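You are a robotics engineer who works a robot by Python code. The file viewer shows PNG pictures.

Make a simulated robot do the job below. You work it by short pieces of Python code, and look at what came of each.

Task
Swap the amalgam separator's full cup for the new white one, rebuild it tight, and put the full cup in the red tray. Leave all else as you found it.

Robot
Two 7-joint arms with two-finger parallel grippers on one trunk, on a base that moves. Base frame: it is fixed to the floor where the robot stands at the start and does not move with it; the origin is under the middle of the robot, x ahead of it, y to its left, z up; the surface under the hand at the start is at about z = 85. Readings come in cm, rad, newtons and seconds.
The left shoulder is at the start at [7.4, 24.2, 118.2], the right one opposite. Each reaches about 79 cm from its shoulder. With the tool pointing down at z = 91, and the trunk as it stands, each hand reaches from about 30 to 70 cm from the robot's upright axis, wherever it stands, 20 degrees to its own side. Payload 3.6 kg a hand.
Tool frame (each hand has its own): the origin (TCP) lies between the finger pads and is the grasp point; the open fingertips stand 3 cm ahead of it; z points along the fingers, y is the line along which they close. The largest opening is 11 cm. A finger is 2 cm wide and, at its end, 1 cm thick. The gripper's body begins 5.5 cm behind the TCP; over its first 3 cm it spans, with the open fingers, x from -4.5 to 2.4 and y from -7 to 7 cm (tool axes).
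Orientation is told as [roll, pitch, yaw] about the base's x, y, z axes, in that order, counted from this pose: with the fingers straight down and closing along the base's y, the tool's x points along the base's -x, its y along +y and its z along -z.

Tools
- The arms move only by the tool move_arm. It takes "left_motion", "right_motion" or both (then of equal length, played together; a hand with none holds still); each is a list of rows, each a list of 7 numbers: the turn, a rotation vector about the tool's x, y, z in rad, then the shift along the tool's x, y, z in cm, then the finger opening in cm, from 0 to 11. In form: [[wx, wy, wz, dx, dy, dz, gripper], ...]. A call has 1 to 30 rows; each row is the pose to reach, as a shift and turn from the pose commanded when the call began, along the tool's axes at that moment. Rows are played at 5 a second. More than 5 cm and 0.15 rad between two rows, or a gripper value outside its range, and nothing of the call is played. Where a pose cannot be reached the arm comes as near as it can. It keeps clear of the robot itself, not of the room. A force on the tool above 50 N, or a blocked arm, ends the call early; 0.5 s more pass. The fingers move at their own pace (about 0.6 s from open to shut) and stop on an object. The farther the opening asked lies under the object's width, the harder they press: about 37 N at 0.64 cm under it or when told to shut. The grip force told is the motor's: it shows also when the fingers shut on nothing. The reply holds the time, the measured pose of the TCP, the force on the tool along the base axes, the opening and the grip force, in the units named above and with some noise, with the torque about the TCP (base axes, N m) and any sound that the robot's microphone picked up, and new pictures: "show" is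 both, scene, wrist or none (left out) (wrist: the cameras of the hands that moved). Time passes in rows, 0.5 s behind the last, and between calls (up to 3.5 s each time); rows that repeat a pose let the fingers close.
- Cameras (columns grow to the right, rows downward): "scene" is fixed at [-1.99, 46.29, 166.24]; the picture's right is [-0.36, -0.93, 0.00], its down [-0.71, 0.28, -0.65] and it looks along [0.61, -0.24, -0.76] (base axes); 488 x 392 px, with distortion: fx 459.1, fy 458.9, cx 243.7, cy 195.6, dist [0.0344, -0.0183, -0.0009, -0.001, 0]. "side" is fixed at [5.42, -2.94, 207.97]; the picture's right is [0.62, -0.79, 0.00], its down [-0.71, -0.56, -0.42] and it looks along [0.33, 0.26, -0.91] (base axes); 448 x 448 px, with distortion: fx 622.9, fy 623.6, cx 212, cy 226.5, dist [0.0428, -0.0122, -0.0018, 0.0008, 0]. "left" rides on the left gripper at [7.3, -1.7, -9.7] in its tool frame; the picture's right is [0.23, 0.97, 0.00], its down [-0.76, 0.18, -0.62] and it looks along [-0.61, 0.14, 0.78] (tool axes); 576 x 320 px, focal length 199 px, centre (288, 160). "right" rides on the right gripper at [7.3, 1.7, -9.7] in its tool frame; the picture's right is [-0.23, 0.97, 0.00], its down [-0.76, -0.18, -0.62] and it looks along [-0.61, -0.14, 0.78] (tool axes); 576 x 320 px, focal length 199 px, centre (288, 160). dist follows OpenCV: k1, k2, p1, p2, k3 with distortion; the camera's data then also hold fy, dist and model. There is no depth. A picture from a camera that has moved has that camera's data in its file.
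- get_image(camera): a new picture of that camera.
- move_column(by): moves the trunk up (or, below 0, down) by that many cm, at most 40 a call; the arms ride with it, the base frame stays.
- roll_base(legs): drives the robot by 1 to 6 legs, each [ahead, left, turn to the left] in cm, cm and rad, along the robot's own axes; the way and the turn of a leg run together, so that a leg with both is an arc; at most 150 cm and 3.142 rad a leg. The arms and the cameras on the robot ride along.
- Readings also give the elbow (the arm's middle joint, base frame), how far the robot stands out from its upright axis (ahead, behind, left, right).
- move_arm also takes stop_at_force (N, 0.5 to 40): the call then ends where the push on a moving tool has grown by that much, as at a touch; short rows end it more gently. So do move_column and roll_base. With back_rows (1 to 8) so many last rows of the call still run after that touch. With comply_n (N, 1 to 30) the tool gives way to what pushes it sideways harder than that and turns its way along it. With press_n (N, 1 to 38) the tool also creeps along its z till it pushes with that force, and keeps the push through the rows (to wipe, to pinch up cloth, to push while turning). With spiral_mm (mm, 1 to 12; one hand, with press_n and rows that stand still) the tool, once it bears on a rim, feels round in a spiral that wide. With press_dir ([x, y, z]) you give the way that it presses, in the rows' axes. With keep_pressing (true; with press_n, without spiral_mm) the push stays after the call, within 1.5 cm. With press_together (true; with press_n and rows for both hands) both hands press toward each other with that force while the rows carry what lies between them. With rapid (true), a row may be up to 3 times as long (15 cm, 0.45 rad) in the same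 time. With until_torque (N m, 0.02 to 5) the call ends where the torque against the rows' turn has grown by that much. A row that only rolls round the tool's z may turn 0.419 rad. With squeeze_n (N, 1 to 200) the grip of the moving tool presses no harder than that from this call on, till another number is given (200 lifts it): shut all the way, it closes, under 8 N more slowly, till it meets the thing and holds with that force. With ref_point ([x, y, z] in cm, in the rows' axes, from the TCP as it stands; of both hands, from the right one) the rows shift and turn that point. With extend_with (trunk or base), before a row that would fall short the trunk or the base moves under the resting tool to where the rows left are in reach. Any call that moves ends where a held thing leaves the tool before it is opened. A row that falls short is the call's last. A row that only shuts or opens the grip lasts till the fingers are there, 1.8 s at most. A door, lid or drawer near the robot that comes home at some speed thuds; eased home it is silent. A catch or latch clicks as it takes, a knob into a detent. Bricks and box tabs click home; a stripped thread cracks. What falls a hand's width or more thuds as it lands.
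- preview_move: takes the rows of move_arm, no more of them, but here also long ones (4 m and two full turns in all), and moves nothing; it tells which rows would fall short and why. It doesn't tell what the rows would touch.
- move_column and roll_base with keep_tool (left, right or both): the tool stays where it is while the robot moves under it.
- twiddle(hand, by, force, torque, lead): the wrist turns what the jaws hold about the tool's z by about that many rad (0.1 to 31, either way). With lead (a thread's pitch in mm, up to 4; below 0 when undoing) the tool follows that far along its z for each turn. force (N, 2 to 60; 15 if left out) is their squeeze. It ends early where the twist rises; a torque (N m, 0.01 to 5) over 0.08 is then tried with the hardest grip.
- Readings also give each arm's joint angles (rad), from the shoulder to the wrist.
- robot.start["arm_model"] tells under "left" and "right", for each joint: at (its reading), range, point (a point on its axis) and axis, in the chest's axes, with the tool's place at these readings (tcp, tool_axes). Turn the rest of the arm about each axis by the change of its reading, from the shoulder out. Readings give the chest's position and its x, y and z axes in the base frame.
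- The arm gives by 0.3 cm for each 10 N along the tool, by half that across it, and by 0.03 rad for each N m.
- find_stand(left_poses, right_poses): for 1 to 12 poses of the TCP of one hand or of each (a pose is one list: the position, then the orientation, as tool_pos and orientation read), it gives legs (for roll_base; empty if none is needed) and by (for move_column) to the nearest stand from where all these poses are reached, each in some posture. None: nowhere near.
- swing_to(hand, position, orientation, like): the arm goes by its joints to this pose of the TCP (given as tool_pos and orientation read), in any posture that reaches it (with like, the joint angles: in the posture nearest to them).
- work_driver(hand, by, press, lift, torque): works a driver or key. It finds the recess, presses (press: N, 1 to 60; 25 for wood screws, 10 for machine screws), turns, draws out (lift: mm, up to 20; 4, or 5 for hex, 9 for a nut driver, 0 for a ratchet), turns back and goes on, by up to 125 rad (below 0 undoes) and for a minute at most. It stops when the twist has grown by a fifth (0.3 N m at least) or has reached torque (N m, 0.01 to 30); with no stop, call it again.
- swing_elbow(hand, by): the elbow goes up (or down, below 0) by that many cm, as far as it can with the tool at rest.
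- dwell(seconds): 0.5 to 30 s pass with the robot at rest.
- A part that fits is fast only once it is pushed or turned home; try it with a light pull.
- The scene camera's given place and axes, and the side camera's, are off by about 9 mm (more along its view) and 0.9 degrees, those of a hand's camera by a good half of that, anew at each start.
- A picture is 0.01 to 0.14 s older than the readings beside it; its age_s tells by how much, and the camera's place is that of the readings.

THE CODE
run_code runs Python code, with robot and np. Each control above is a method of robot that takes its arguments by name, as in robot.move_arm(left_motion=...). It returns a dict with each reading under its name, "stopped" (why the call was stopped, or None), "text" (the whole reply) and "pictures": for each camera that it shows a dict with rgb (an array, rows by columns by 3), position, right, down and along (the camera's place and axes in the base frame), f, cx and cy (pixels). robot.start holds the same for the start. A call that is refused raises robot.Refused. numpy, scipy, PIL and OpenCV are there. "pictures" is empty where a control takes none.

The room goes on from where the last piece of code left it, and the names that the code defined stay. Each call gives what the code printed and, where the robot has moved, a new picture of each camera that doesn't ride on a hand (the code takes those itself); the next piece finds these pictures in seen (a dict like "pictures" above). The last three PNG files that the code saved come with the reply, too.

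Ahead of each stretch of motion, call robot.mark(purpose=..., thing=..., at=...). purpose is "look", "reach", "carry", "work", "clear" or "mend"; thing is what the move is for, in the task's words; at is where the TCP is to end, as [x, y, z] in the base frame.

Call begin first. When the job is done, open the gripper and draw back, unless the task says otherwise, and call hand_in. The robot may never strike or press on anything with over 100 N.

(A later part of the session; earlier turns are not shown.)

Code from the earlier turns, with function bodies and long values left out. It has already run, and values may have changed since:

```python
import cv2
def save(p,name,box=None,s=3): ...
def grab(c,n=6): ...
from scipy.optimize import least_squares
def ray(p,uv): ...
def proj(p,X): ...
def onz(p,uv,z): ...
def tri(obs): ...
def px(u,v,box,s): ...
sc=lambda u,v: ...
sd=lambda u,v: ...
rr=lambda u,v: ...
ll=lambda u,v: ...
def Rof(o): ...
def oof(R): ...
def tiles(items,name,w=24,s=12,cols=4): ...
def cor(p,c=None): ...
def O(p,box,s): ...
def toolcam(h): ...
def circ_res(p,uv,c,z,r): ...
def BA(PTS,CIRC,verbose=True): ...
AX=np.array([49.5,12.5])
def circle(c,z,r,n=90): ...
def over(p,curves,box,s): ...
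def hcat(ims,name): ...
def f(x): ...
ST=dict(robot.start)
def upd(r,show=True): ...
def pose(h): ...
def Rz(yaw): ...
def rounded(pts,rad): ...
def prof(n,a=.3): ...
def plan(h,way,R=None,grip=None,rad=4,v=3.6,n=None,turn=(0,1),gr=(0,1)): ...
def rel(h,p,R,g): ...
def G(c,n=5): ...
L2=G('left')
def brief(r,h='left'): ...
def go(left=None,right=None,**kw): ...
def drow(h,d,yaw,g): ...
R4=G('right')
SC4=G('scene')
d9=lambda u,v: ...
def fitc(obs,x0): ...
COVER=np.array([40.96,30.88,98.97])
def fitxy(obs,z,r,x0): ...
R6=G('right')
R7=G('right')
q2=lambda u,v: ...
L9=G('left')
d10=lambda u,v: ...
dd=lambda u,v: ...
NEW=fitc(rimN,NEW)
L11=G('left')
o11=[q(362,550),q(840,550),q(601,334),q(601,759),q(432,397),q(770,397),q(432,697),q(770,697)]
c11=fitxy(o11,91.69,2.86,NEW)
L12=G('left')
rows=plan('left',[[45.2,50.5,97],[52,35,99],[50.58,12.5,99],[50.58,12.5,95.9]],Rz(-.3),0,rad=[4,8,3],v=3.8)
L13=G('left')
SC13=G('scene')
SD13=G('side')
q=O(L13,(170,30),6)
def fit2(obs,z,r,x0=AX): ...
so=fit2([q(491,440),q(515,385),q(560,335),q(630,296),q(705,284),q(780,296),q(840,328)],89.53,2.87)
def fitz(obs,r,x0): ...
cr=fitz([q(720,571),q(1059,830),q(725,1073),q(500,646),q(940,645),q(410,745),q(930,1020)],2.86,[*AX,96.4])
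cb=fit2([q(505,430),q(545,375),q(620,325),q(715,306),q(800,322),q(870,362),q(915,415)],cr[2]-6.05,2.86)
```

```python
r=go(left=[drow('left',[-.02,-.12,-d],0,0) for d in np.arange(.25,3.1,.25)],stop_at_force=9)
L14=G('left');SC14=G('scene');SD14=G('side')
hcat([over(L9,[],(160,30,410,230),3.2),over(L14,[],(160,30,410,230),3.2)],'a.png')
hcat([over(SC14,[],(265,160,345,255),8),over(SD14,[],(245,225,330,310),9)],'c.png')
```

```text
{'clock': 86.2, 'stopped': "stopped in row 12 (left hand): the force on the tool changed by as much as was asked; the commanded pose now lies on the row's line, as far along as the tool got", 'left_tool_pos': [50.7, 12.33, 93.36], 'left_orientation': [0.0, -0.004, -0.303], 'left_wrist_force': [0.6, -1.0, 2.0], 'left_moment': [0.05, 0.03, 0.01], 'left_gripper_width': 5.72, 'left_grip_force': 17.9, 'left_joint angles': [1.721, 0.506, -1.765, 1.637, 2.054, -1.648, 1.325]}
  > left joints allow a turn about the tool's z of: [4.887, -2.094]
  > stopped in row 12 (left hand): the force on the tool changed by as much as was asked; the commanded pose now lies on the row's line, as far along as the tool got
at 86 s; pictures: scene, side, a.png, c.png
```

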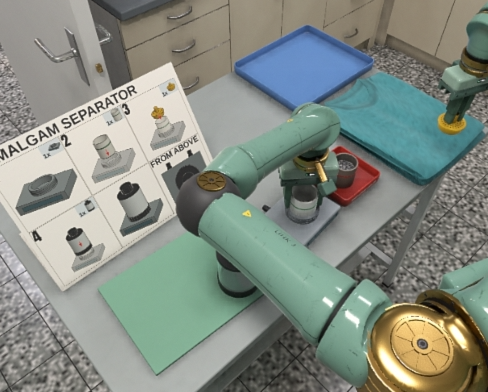

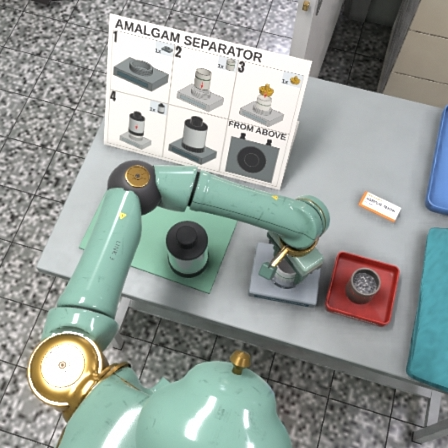

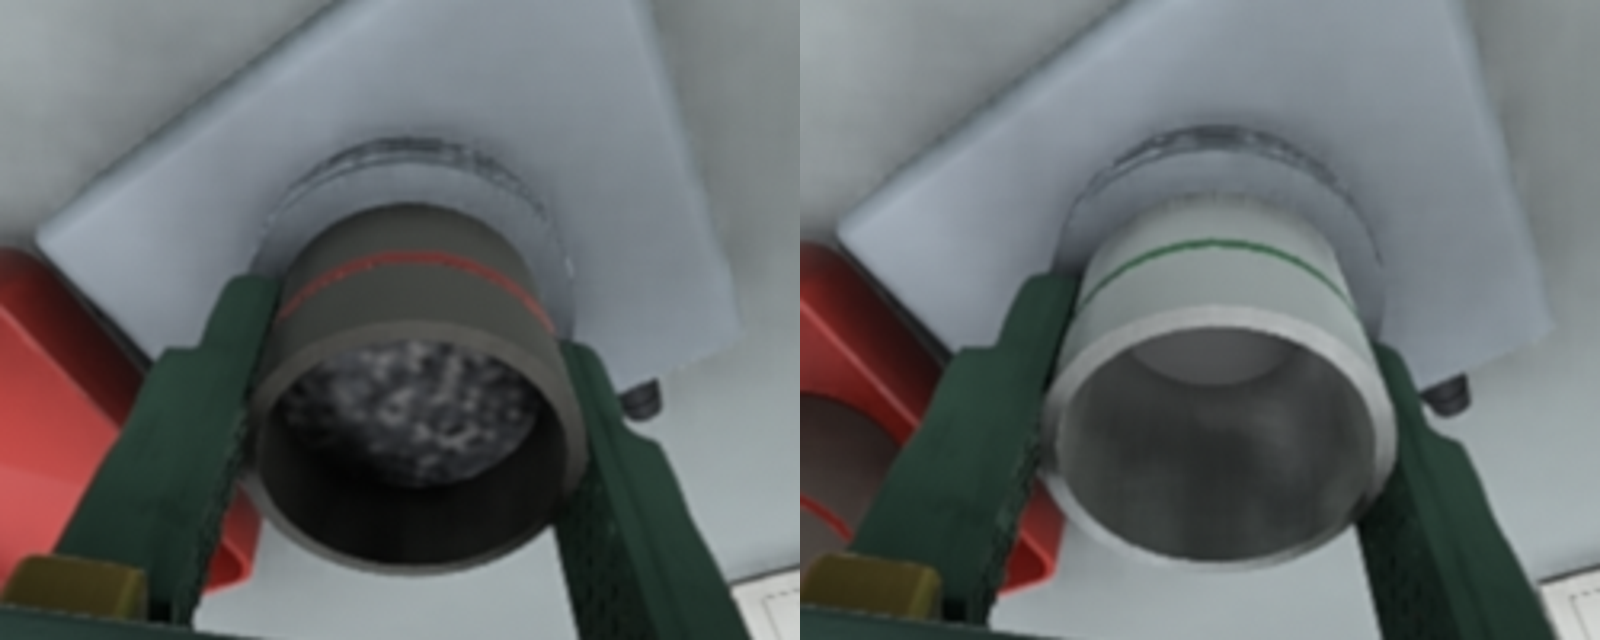

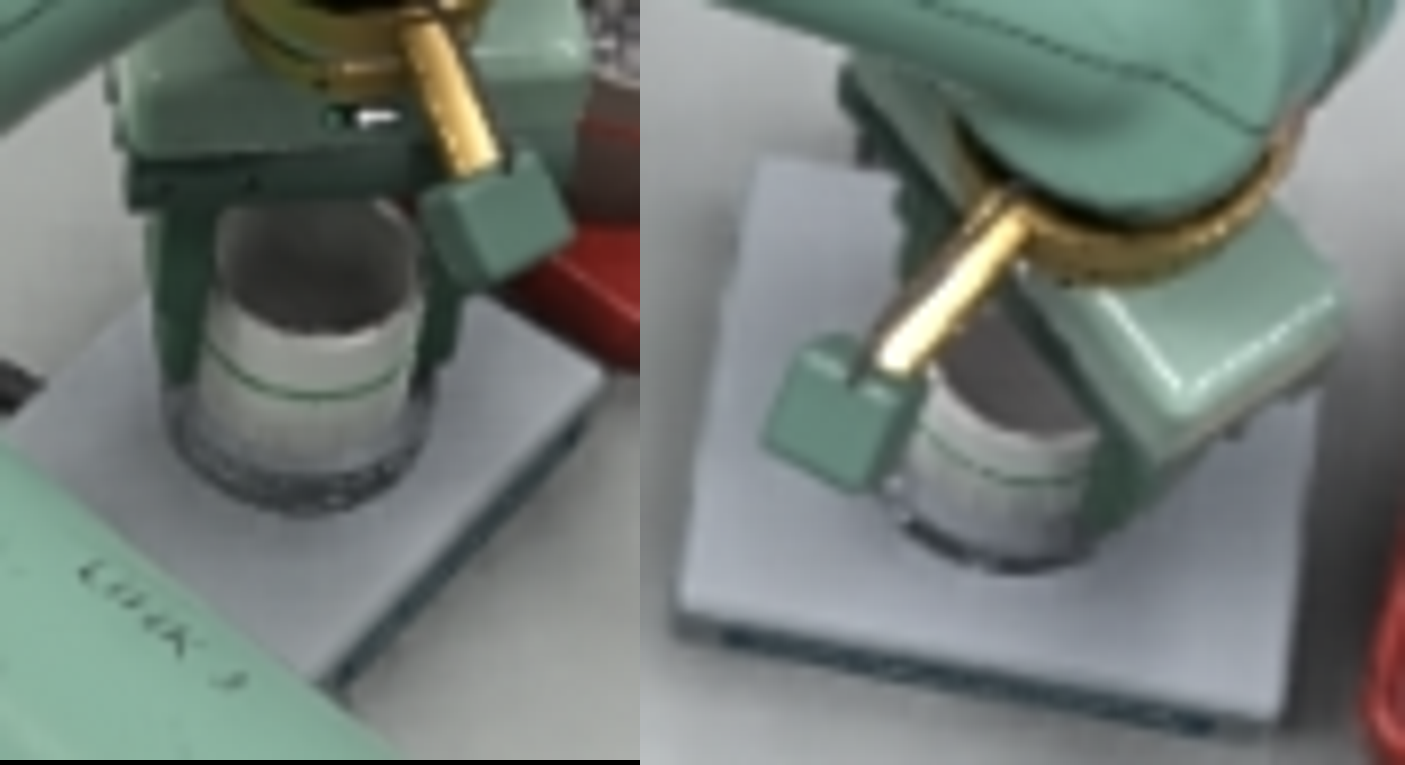

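```python
robot.mark(purpose='work',thing="new white cup",at=[50.65,12.35,93.3])
r=go(left=[drow('left',[0,0,-d],0,0) for d in (.2,.4,.55)],squeeze_n=30)
L15=G('left')
hcat([over(L14,[],(160,30,410,230),3.2),over(L15,[],(160,30,410,230),3.2)],'a.png')
q=O(L9,(170,30),5)
fitz([q(595,498),q(868,700),q(600,902),q(420,556),q(770,552),q(327,750),q(420,850),q(770,855)],2.81,[*AX,94])
q=O(L14,(170,30),6)
fitz([q(720,571),q(1059,830),q(725,1073),q(500,646),q(940,645),q(410,745),q(930,1020)],2.87,[*AX,94])
```

```text
{'clock': 87.0, 'stopped': None, 'left_tool_pos': [50.71, 12.31, 93.34], 'left_orientation': [0.002, 0.002, -0.303], 'left_wrist_force': [0.3, 1.8, 13.3], 'left_moment': [0.17, 0.17, 0.0], 'left_gripper_width': 5.71, 'left_grip_force': 29.4, 'left_joint angles': [1.719, 0.501, -1.766, 1.628, 2.058, -1.651, 1.321]}
  > left joints allow a turn about the tool's z of: [4.538, -2.094]
[50.428 12.504 94.086] [-0.8 -0.3  0.1  0.9  0.5 -1.1  0.8  0. ]
[50.623 12.41  93.909] [-1.  -0.7  0.3  0.4  1.2 -0.1 -0. ]
at 87 s; pictures: scene, side, a.png
```

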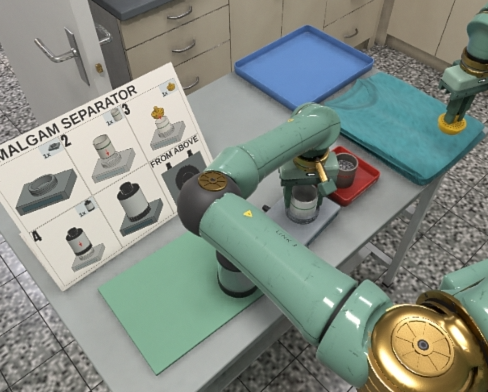

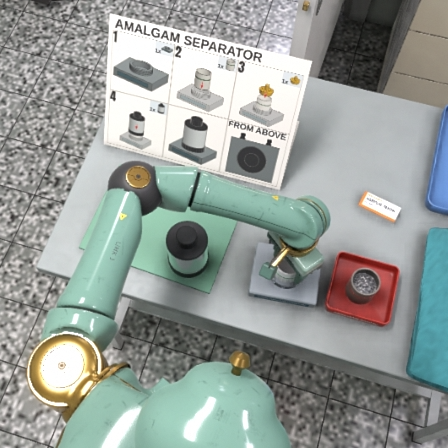

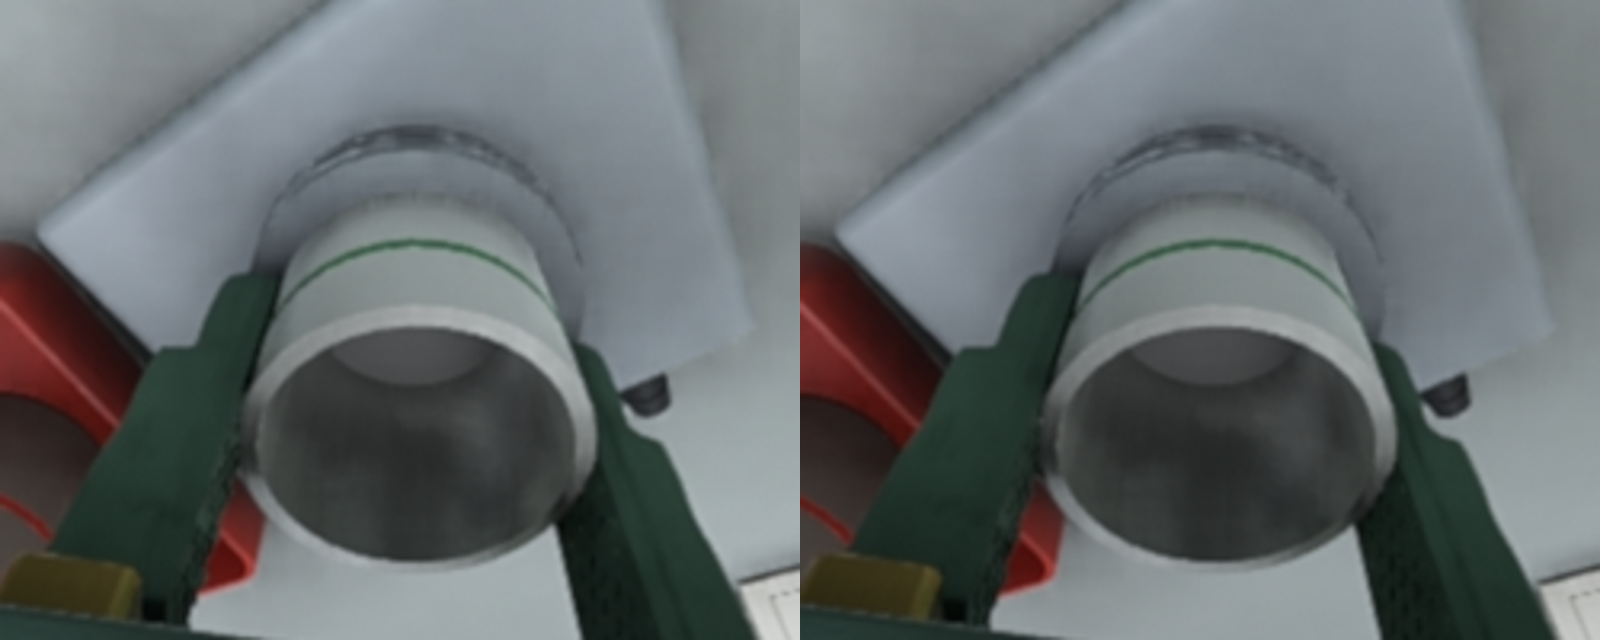

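```python
r=go(left=[drow('left',[0,0,d],0,0) for d in (.4,.68,.68,.68)])
```

```text
{'clock': 88.0, 'stopped': None, 'left_tool_pos': [50.67, 12.3, 93.39], 'left_orientation': [0.0, 0.0, -0.301], 'left_wrist_force': [-0.3, -0.2, -0.5], 'left_mean force': [0.28, 0.29, -0.4], 'left_moment': [0.0, -0.03, -0.01], 'left_gripper_width': 5.71, 'left_grip_force': 28.4, 'left_joint angles': [1.723, 0.504, -1.766, 1.639, 2.056, -1.648, 1.326]}
  > left joints allow a turn about the tool's z of: [4.887, -2.094]
at 88 s; pictures: scene, side
```

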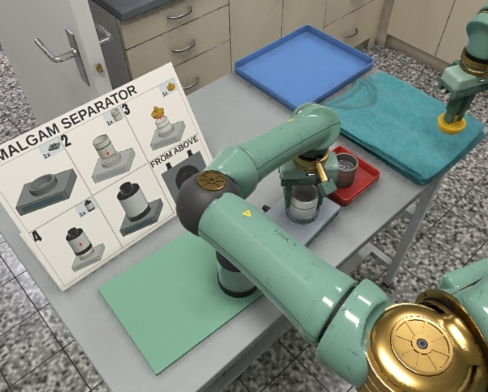

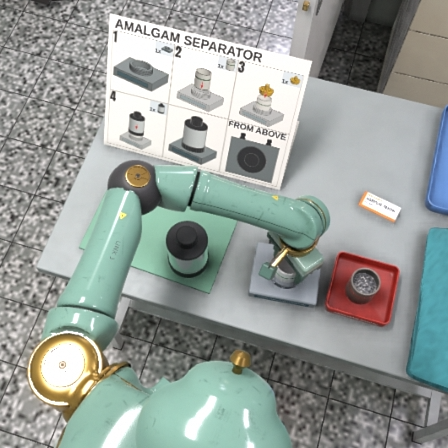

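```python
r=go(left=[drow('left',[0,0,d],0,0) for d in (.13,.13,.13)])
```

```text
{'clock': 88.7, 'stopped': None, 'left_tool_pos': [50.66, 12.36, 93.62], 'left_orientation': [-0.001, 0.0, -0.302], 'left_wrist_force': [0.9, 0.3, -0.3], 'left_mean force': [0.01, 0.09, 0.1], 'left_moment': [-0.03, -0.04, -0.02], 'left_gripper_width': 5.71, 'left_grip_force': 28.7, 'left_joint angles': [1.726, 0.508, -1.765, 1.642, 2.059, -1.649, 1.328]}
  > left joints allow a turn about the tool's z of: [4.887, -2.094]
at 89 s; pictures: scene, side
```

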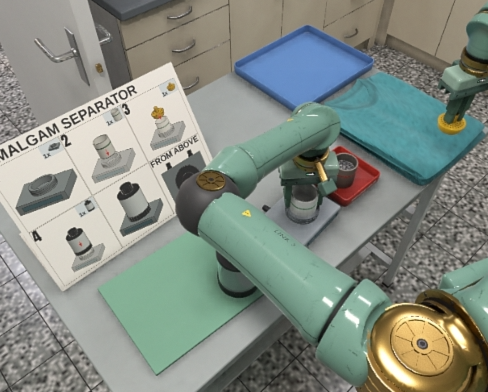

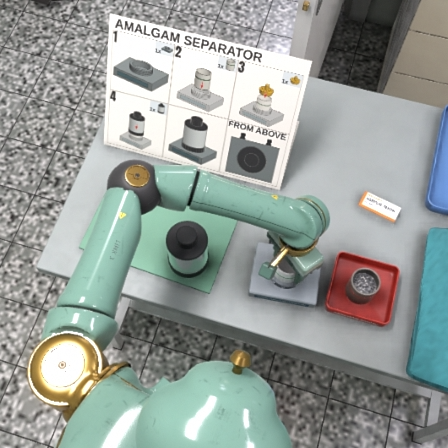

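```python
r=go(left=[drow('left',[0,0,-d],0,0) for d in (.25,.55,.85,1.15,1.4)])
L16=G('left')
hcat([over(L15,[],(160,30,410,230),3.2),over(L16,[],(160,30,410,230),3.2)],'a.png')
def shift(a,b,box):
    A=cv2.cvtColor(a['rgb'],cv2.COLOR_RGB2GRAY)[box[1]:box[3],box[0]:box[2]].astype(np.float32);B=cv2.cvtColor(b['rgb'],cv2.COLOR_RGB2GRAY)[box[1]:box[3],box[0]:box[2]].astype(np.float32)
    cc,W=cv2.findTransformECC(A,B,np.eye(2,3,dtype=np.float32),cv2.MOTION_TRANSLATION);return W[:,2].round(2),round(cc,3)
for nm,box in dict(neck=(250,62,330,88),ring=(260,98,320,118),rim=(255,120,325,145),corner=(160,85,200,120)).items(): print(nm,shift(L14,L15,box),shift(L14,L16,box))
```

```text
{'clock': 89.9, 'stopped': None, 'left_tool_pos': [50.62, 12.45, 93.3], 'left_orientation': [0.003, -0.001, -0.304], 'left_wrist_force': [0.3, 2.8, 26.3], 'left_moment': [0.26, 0.3, 0.02], 'left_gripper_width': 5.71, 'left_grip_force': 28.8, 'left_joint angles': [1.717, 0.501, -1.766, 1.63, 2.053, -1.649, 1.321]}
  > left joints allow a turn about the tool's z of: [4.538, -2.094]
neck (array([0.02, 0.12], dtype=float32), 0.983) (array([-0.93,  0.84], dtype=float32), 0.934)
ring (array([0.01, 0.02], dtype=float32), 0.999) (array([-0.09,  0.  ], dtype=float32), 0.992)
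rim (array([0.09, 0.01], dtype=float32), 0.999) (array([0.03, 0.02], dtype=float32), 0.999)
corner (array([-0.23,  0.64], dtype=float32), 0.995) (array([-0.33,  0.54], dtype=float32), 0.997)
at 90 s; pictures: scene, side, a.png
```

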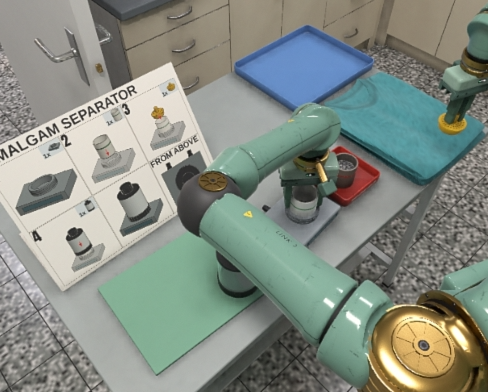

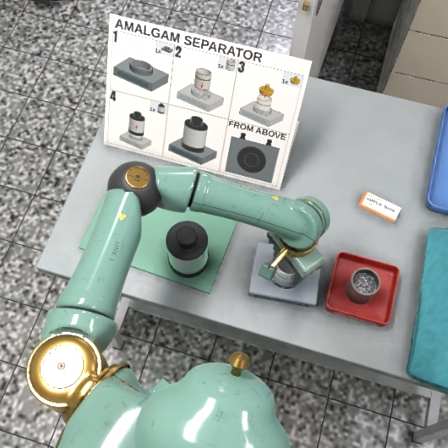

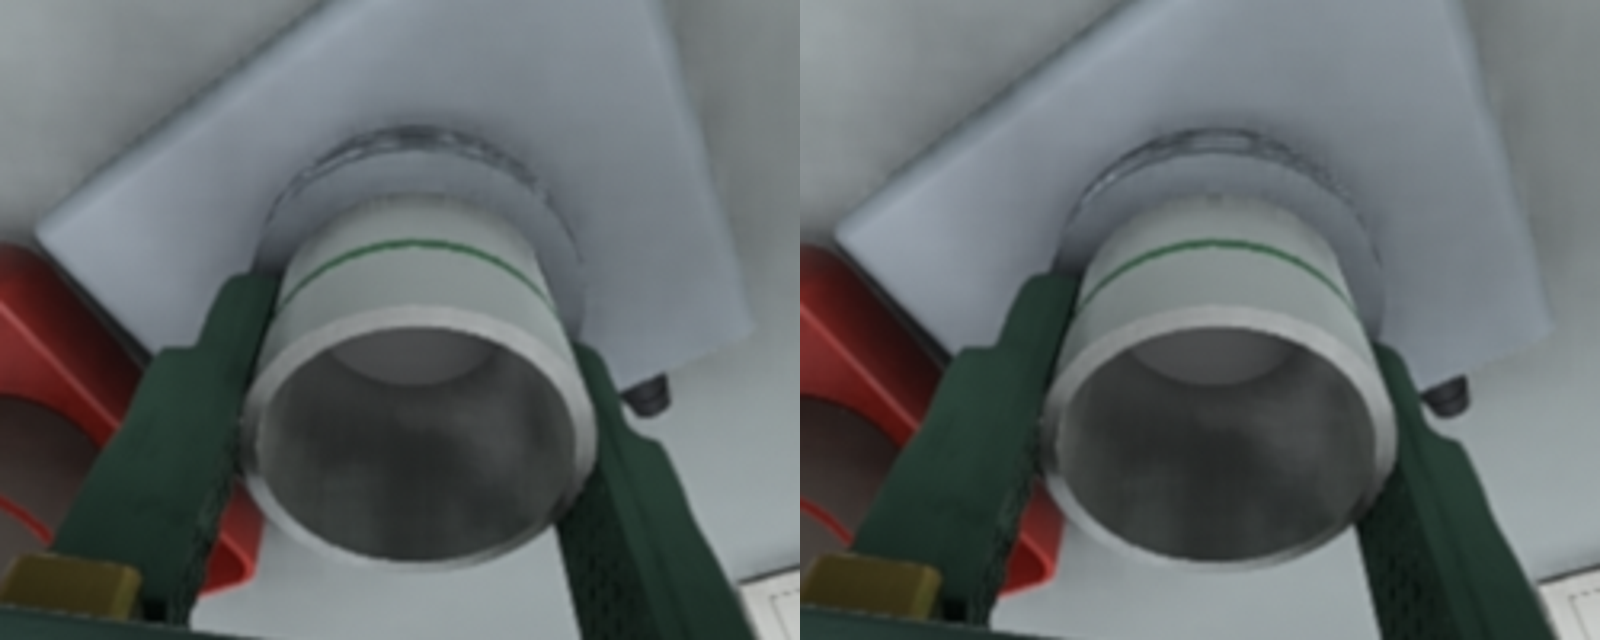

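```python
robot.mark(purpose='clear',thing="new white cup",at=[50.6,12.4,99])
r=go(left=[drow('left',[0,0,.55],0,0),drow('left',[0,0,1.03],0,0),drow('left',[0,0,1.03],0,8)])
robot.mark(purpose='carry',thing="amalgam separator's yellow sieve",at=[50.47,12.57,97.8])
rl=plan('left',[[50.62,12.4,103.5],[40.98,30.85,103.5]],Rz(0.2),7,rad=5,n=17,turn=(.25,1),gr=(.4,1))
rr_=plan('right',[[50.47,12.57,104],[50.47,12.57,101]],Rz(0),0,rad=3,n=16)
hold=[0,0,0,0,0,0,0.]
rr_=[hold]*4+rr_;rl=rl+[rl[-1]]*3
print(robot.preview_move(left_motion=rl,right_motion=rr_)['text'])
r=go(left=rl,right=rr_)
R17=G('right');L17=G('left');SC17=G('scene');SD17=G('side')
hcat([over(R7,[],(200,40,380,190),4),over(R17,[],(200,40,380,190),4)],'a.png')
over(L17,[],(0,60,200,220),6).save('b.png')
over(R17,[],(220,40,360,170),8).save('c.png')
```

```text
{'clock': 90.8, 'stopped': None, 'left_tool_pos': [50.56, 12.39, 93.19], 'left_orientation': [0.004, 0.002, -0.302], 'left_wrist_force': [-1.2, -0.5, 0.5], 'left_moment': [0.02, 0.01, 0.02], 'left_gripper_width': 7.98, 'left_grip_force': 0.2, 'left_joint angles': [1.719, 0.504, -1.768, 1.637, 2.053, -1.648, 1.326]}
  > left joints allow a turn about the tool's z of: [4.712, -2.094]
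every row is in reach
{'clock': 95.1, 'stopped': None, 'left_tool_pos': [41.02, 31.0, 103.59], 'left_orientation': [-0.002, 0.0, 0.204], 'left_wrist_force': [-0.6, -0.2, 0.2], 'left_moment': [-0.01, 0.0, 0.02], 'left_gripper_width': 7.08, 'left_grip_force': 0.1, 'left_joint angles': [2.1, 1.18, -1.874, 2.119, 2.311, -1.866, 1.709]}
  > left joints allow a turn about the tool's z of: [5.411, -1.571]
  > right joints allow a turn about the tool's z of: [5.76, -0.349]
{'clock': 95.1, 'stopped': None, 'right_tool_pos': [50.38, 12.46, 100.87], 'right_orientation': [0.002, 0.002, 0.005], 'right_wrist_force': [0.7, -0.6, -0.8], 'right_moment': [-0.01, -0.01, -0.01], 'right_gripper_width': 1.37, 'right_grip_force': 12.9, 'right_joint angles': [1.901, -0.291, -1.843, 0.899, -1.752, 1.717, -2.531]}
  > left joints allow a turn about the tool's z of: [5.411, -1.571]
  > right joints allow a turn about the tool's z of: [5.76, -0.349]
at 95 s; pictures: scene, side, a.png, b.png, c.png
```

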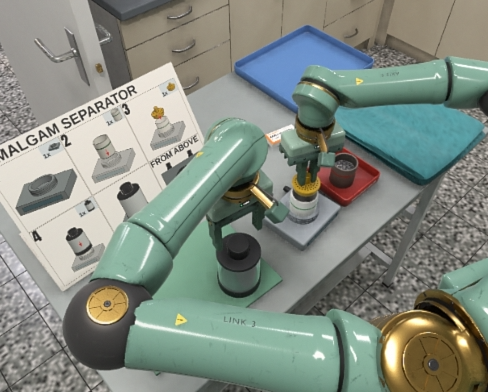

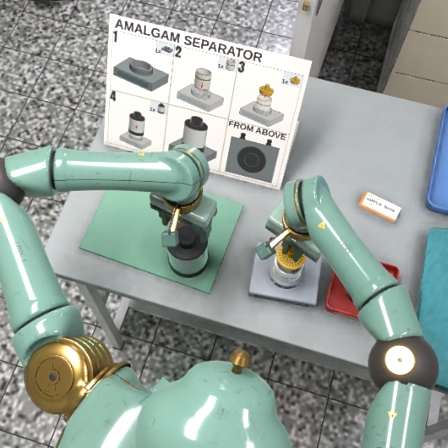

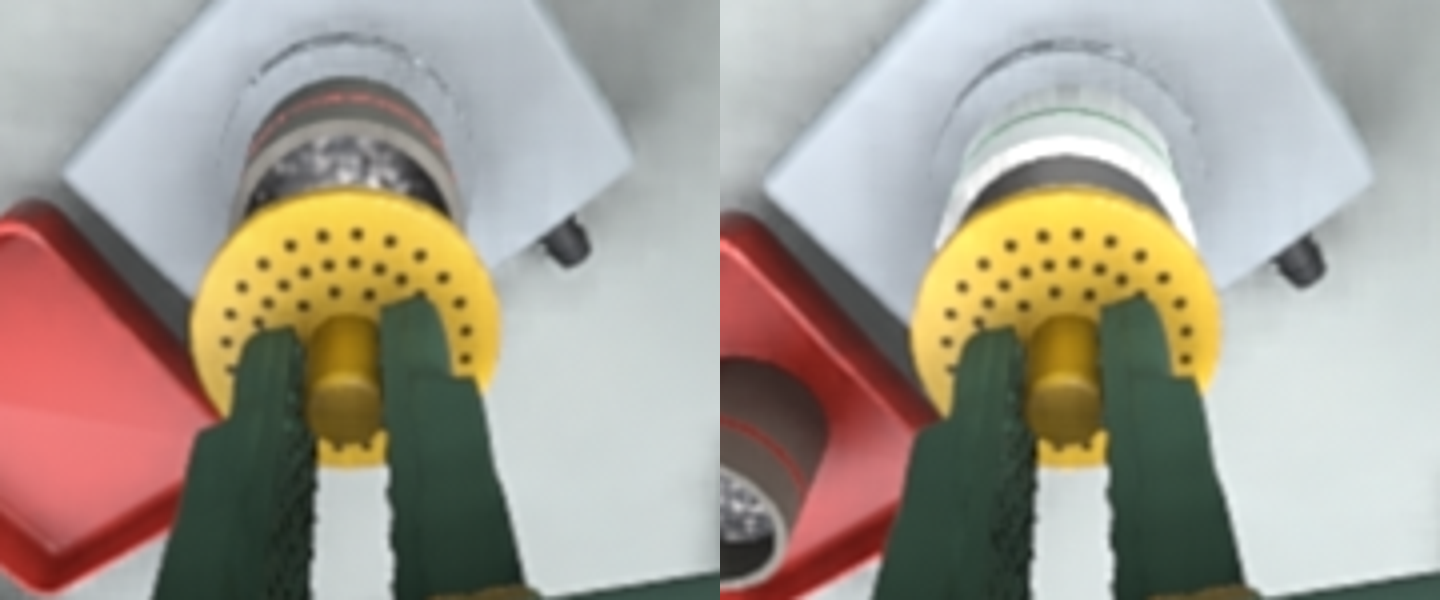

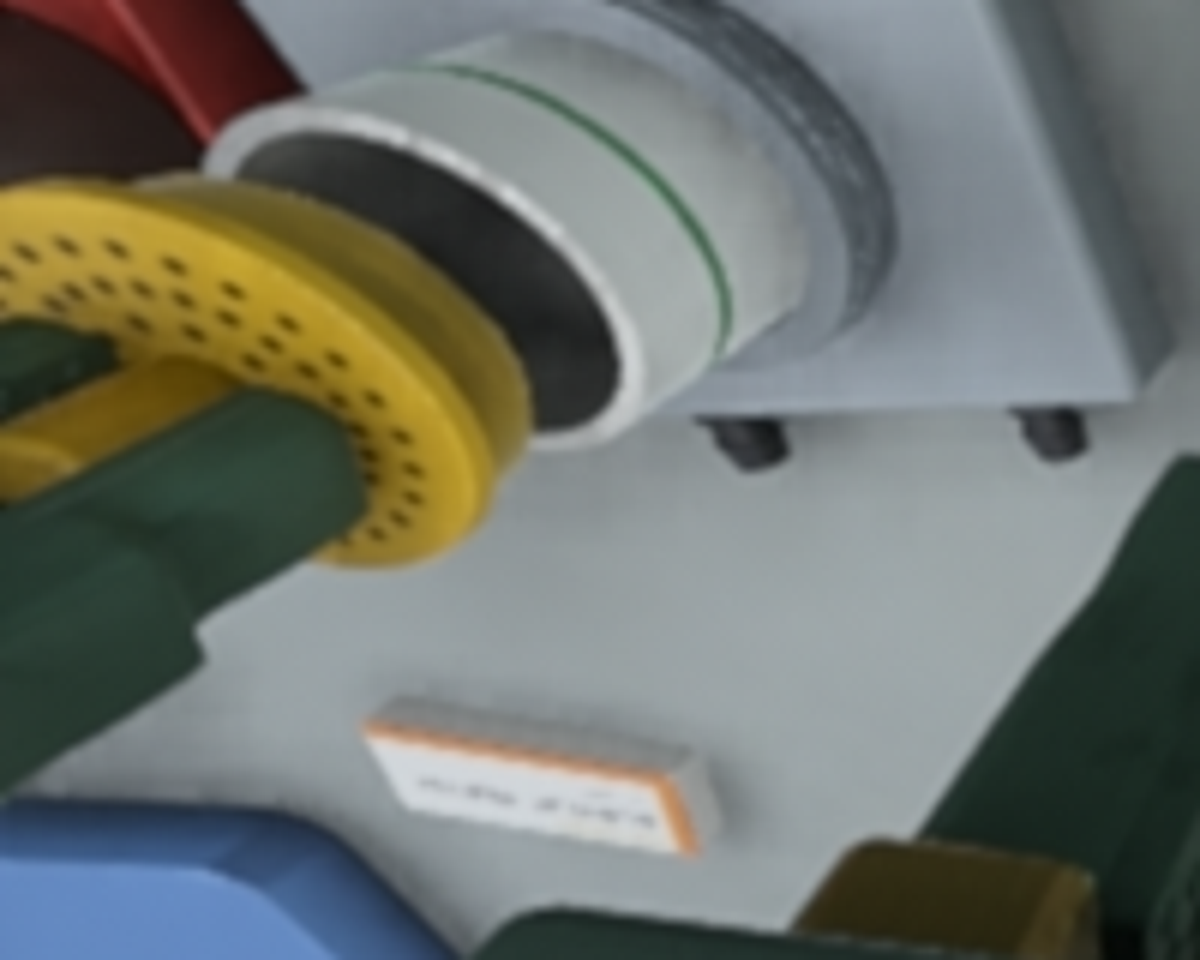

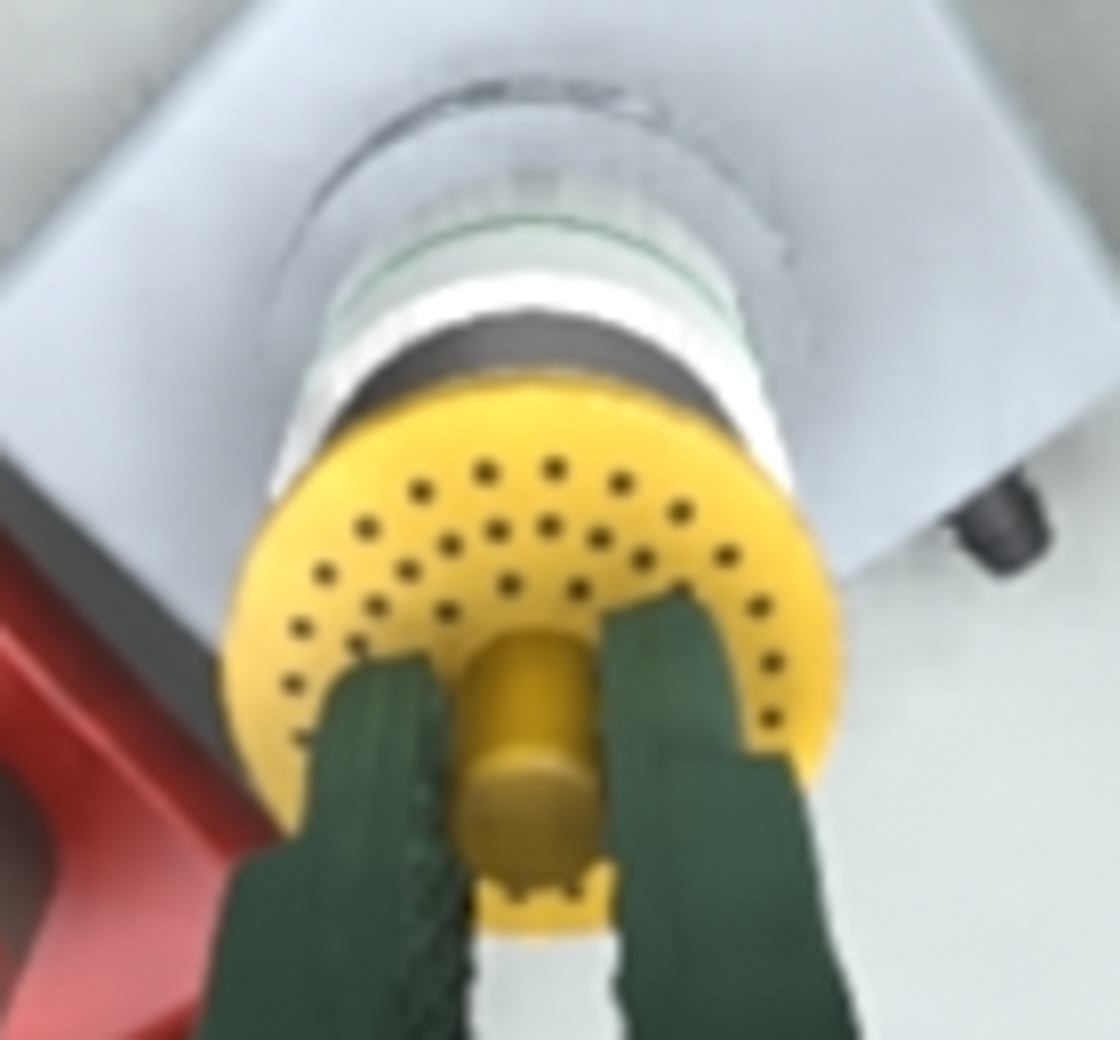

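```python
q=O(R17,(220,40),8);l=O(L17,(0,60),6)
zd=ST['right_tool_pos'][2]-3.35
a=fitxy([q(221,670),q(846,660),q(540,940),q(265,520),q(800,510),q(535,387),q(270,815),q(815,780)],zd,2.9,AX)
b=fit2([q(345,410),q(400,358),q(470,320),q(535,310),q(600,320),q(665,355),q(722,412)],94.05,2.52)
b2=fit2([q(272,490),q(310,395),q(400,308),q(535,270),q(670,308),q(760,400),q(793,480)],94.05,2.9)
a3=fitc([l(0,197),l(100,200),l(250,260),l(400,375),l(470,470),l(470,535),l(380,568),q(221,670),q(846,660),q(540,940),q(535,387)],[*AX,zd,2.9])
b3=fitc([l(203,165),l(245,113),l(310,105),l(420,133),l(540,210),l(620,310),l(642,390),l(610,438),l(560,449),q(272,490),q(310,395),q(535,270),q(793,480)],[*AX,94,2.9])
print(b-a[:2],b2-a[:2],b3-a3)
```

```text
[50.563 12.628  2.896] [-0.1 -0.   0.2  0.  -0.6  0.4 -0.3  0.3]
[50.638 12.598] [ 0.2  0.4 -0.2 -0.4 -0.3  0.2  0.4]
[50.63  12.598] [-0.1  0.3  0.1 -0.3 -0.1  0.3  0. ]
[50.584 12.612 97.462  2.888] [-0.  -0.3  0.2  0.8 -0.2 -0.5  1.1 -0.2 -0.4 -0.1  0.2]
[50.53  12.592 94.035  2.873] [-0.2 -0.6 -0.4 -0.5 -0.2  0.4 -0.2 -0.2  0.5  0.1  1.   0.6 -0.3]
[ 0.075 -0.03 ] [ 0.067 -0.03 ] [-0.054 -0.02  -3.427 -0.014]
at 95 s; pictures: none, as the robot has not moved
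```

```python
r=go(right=[drow('right',[.02,-.01,-d],0,0) for d in np.r_[.4,.8,np.arange(1.1,3.95,.25)]],stop_at_force=6)
R18=G('right');L18=G('left');SC18=G('scene')
hcat([over(R6,[],(200,40,380,190),4),over(R18,[],(200,40,380,190),4)],'a.png')
over(L18,[],(0,40,200,200),5).save('b.png')
```

```text
{'clock': 98.4, 'stopped': "stopped in row 14 (right hand): the force on the tool changed by as much as was asked; the commanded pose now lies on the row's line, as far along as the tool got", 'right_tool_pos': [50.63, 12.49, 97.62], 'right_orientation': [0.004, 0.002, 0.005], 'right_wrist_force': [-1.4, 0.3, 2.5], 'right_moment': [0.0, 0.02, -0.01], 'right_gripper_width': 1.37, 'right_grip_force': 12.8, 'right_joint angles': [1.838, -0.304, -1.868, 0.876, -1.766, 1.665, -2.513]}
  > right joints allow a turn about the tool's z of: [5.585, -0.349]
  > stopped in row 14 (right hand): the force on the tool changed by as much as was asked; the commanded pose now lies on the row's line, as far along as the tool got
at 98 s; pictures: scene, side, a.png, b.png
```

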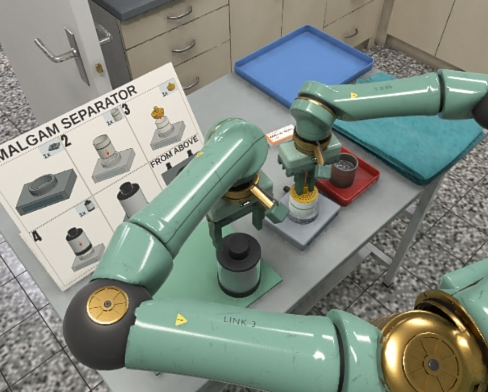

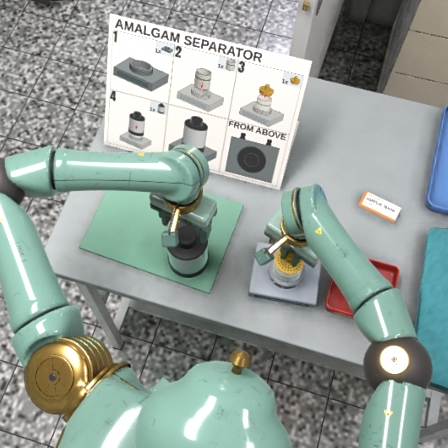

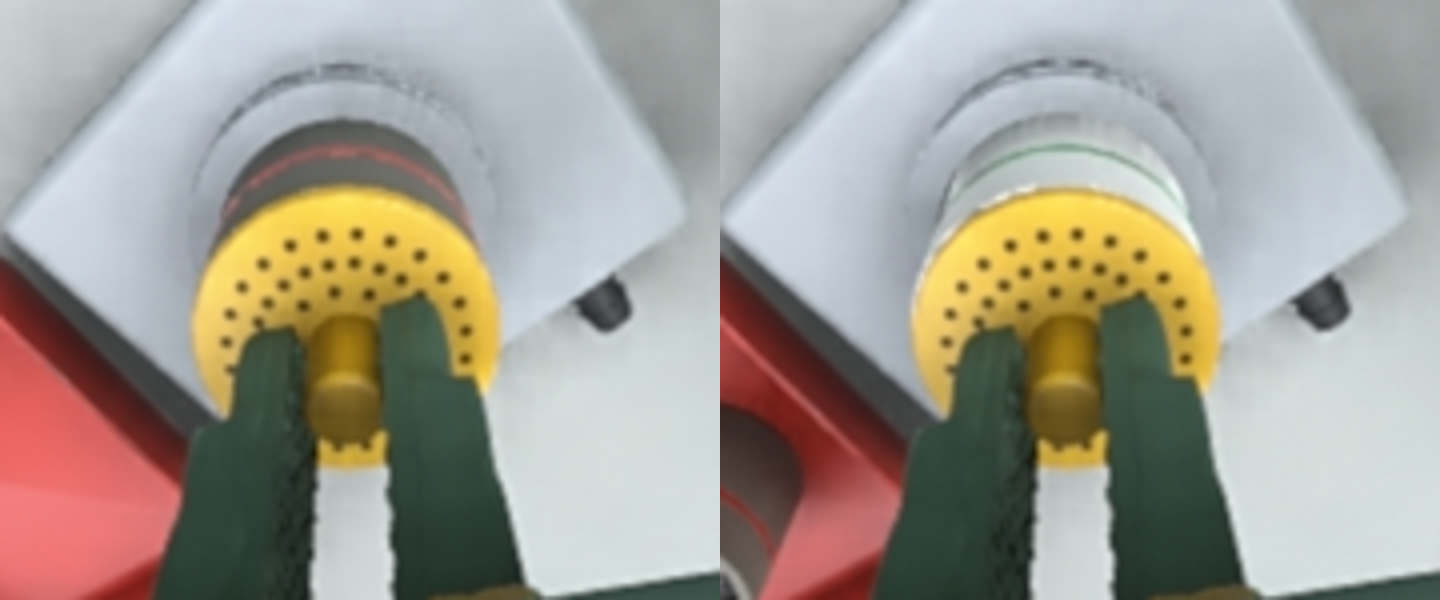

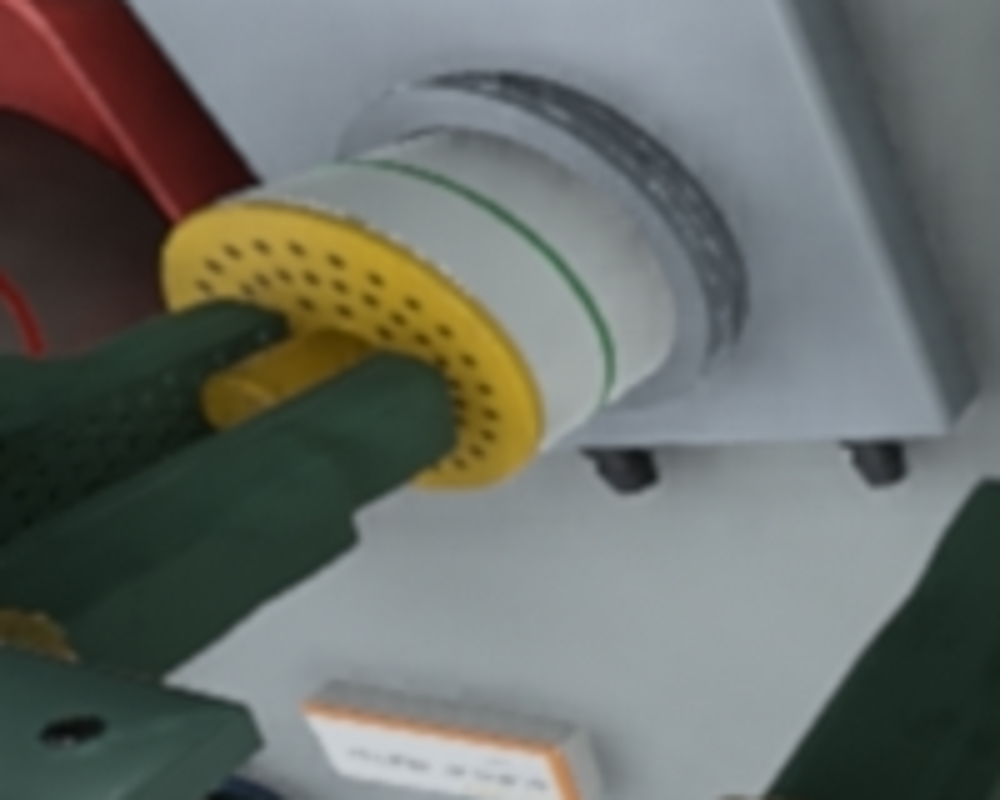

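```python
robot.mark(purpose='clear',thing="amalgam separator's yellow sieve",at=[41,-3.7,107.65])
r=go(right=[drow('right',[0,0,.03],0,4)])
rows=plan('right',[[50.6,12.5,105],[41,-3.7,107.65]],Rz(0),6,rad=4,gr=(.2,1))
r=go(right=rows)
R19=G('right');L19=G('left');SC19=G('scene');SD19=G('side')
hcat([over(R4,[],(350,50,500,180),5),over(R19,[],(350,50,500,180),5)],'a.png')
hcat([over(SC4,[],(265,160,345,255),8),over(SC19,[],(265,160,345,255),8)],'b.png')
over(L19,[circle(COVER[:2],COVER[2]-3.35,4.07),circle(COVER[:2],COVER[2]-1.04,1.95)],(210,20,370,170),7).save('c.png')
```

```text
{'clock': 99.1, 'stopped': None, 'right_tool_pos': [50.61, 12.48, 97.59], 'right_orientation': [0.003, 0.002, -0.004], 'right_wrist_force': [-0.4, -0.5, 0.6], 'right_moment': [0.04, 0.0, -0.03], 'right_gripper_width': 4.01, 'right_grip_force': 0.1, 'right_joint angles': [1.838, -0.302, -1.868, 0.88, -1.766, 1.665, -2.503]}
  > right joints allow a turn about the tool's z of: [5.585, -0.524]
{'clock': 101.7, 'stopped': None, 'right_tool_pos': [41.02, -3.63, 107.98], 'right_orientation': [-0.002, -0.005, 0.007], 'right_wrist_force': [0.9, -0.6, 0.4], 'right_moment': [-0.01, -0.01, 0.01], 'right_gripper_width': 6.13, 'right_grip_force': 0.0, 'right_joint angles': [2.135, 0.339, -1.754, 1.871, -1.733, 1.71, -2.199]}
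  > right joints allow a turn about the tool's z of: [5.76, -0.698]
at 102 s; pictures: scene, side, a.png, b.png, c.png
```

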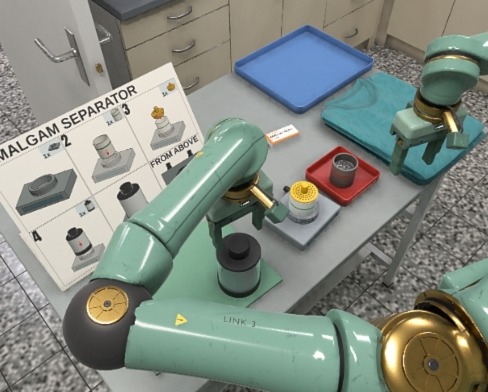

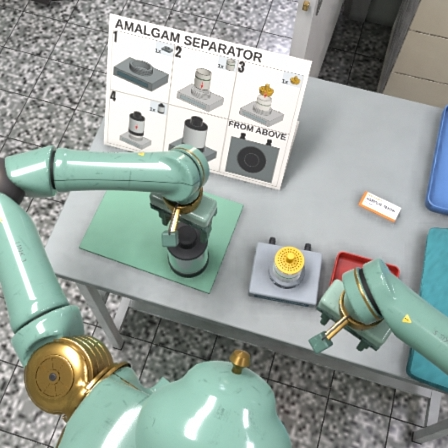

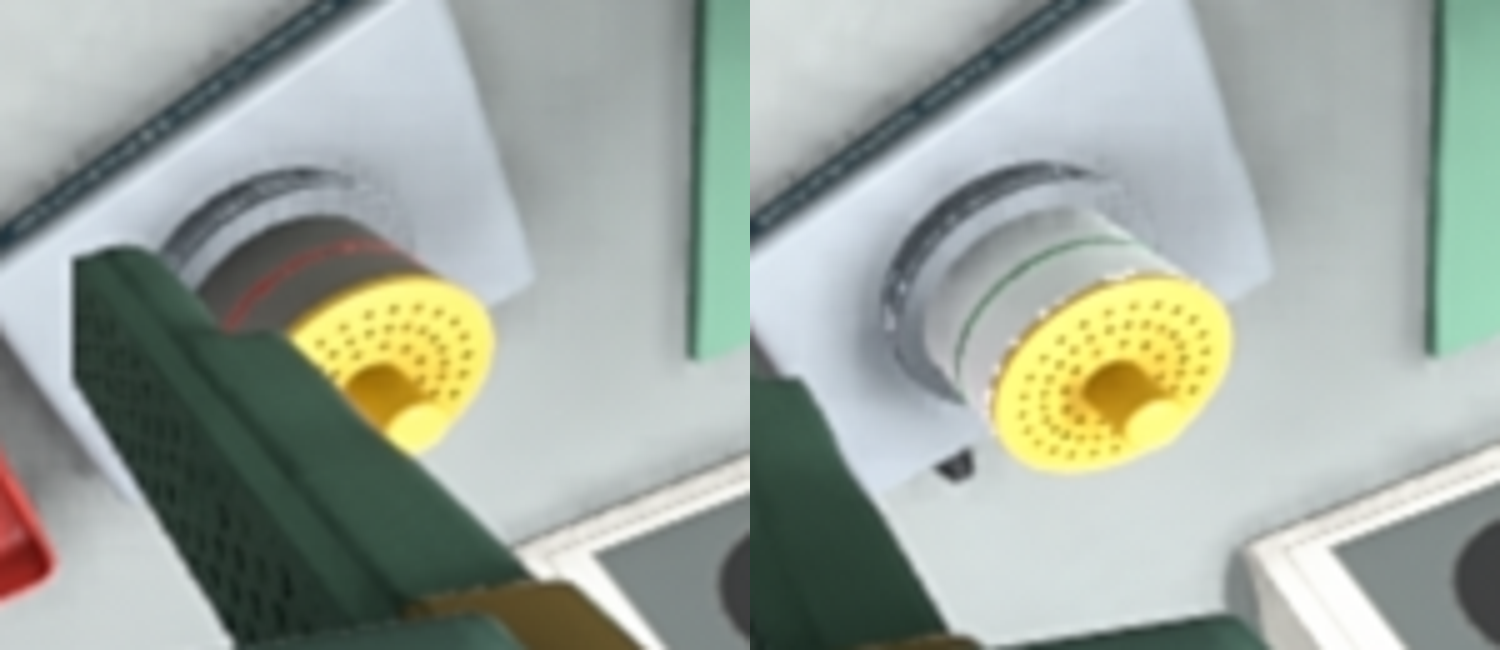

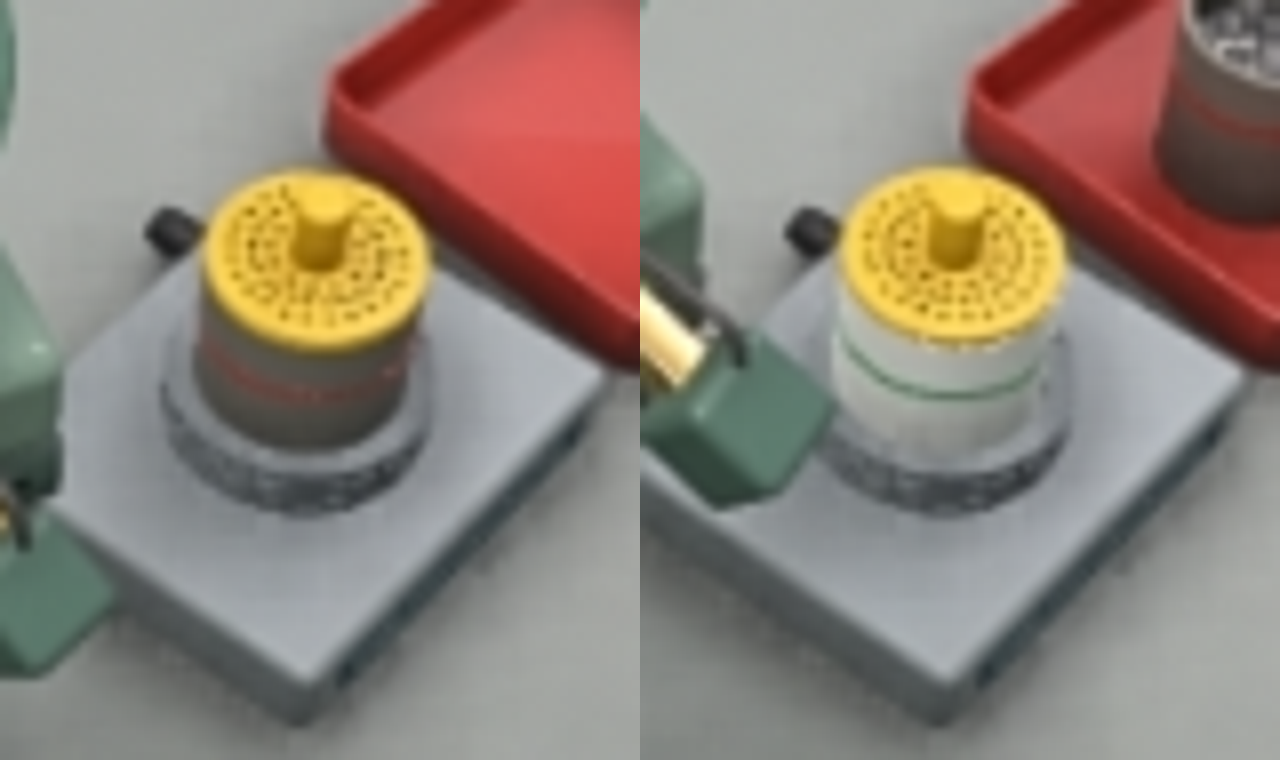

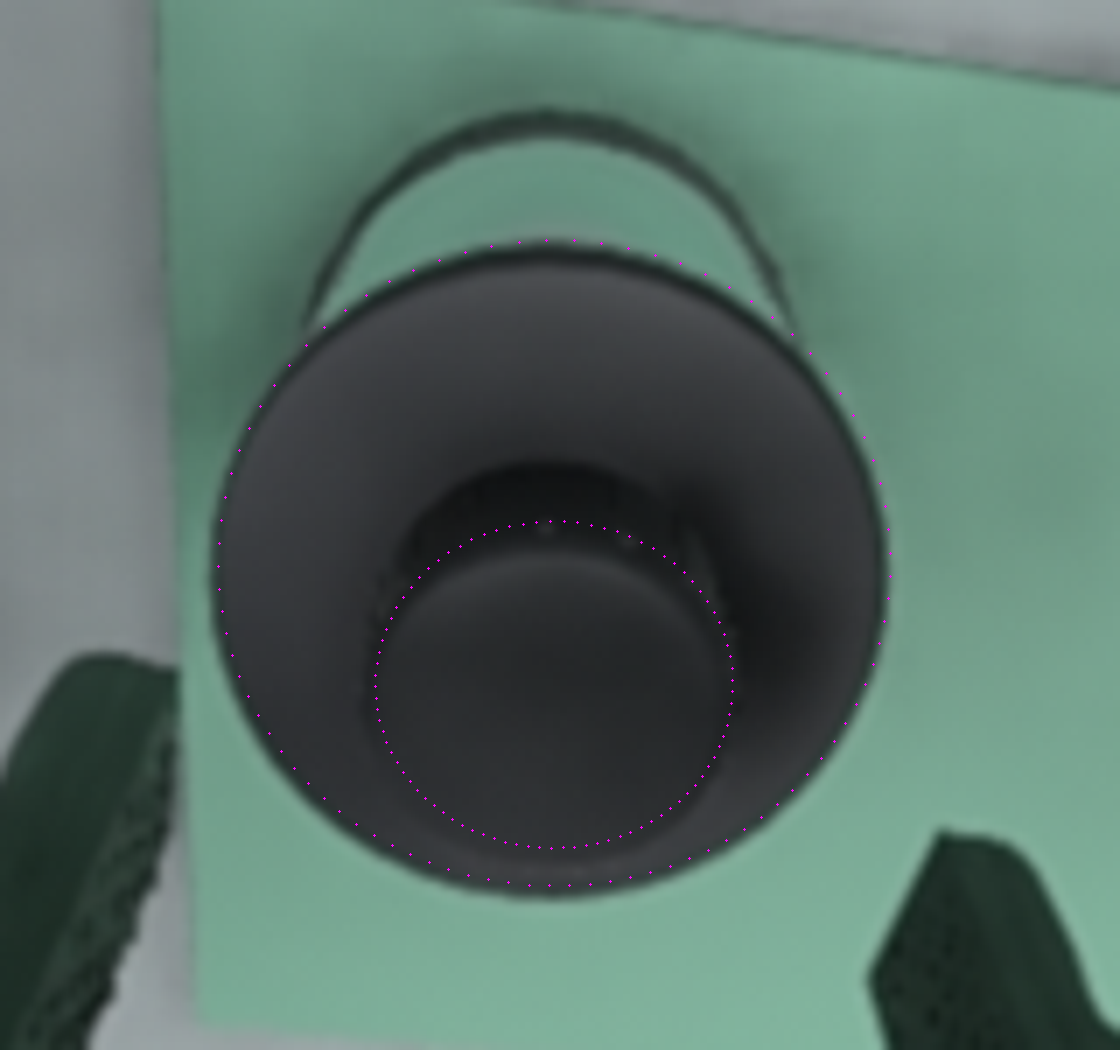

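```python
q=O(L19,(210,20),7)
c19=fitxy([q(211,570),q(889,570),q(550,899),q(550,265),q(310,805),q(790,800)],95.62,4.07,COVER)
robot.mark(purpose='reach',thing="amalgam separator's cover",at=[float(c19[0]),float(c19[1]),98.97])
rows=plan('left',[[c19[0]-.08,c19[1],98.97]],Rz(.2),5.2,v=2)
rows+=[rows[-1][:6]+[0.]]*3
r=go(left=rows,squeeze_n=30)
L20=G('left')
hcat([over(L2,[],(200,30,380,200),4),over(L20,[],(200,30,380,200),4)],'a.png')
```

```text
[41.194 30.92   4.097] [-0.4 -0.7  0.3  0.5  0.   0.4]
{'clock': 104.0, 'stopped': None, 'left_tool_pos': [41.06, 30.93, 99.09], 'left_orientation': [-0.002, 0.003, 0.201], 'left_wrist_force': [-0.5, 0.4, 1.2], 'left_mean force': [0.31, 0.49, 1.6], 'left_moment': [0.02, -0.04, -0.02], 'left_gripper_width': 4.06, 'left_grip_force': 28.7, 'left_joint angles': [1.976, 1.176, -1.885, 2.117, 2.157, -1.749, 1.662]}
  > left joints allow a turn about the tool's z of: [5.236, -1.396]
at 104 s; pictures: scene, side, a.png
```

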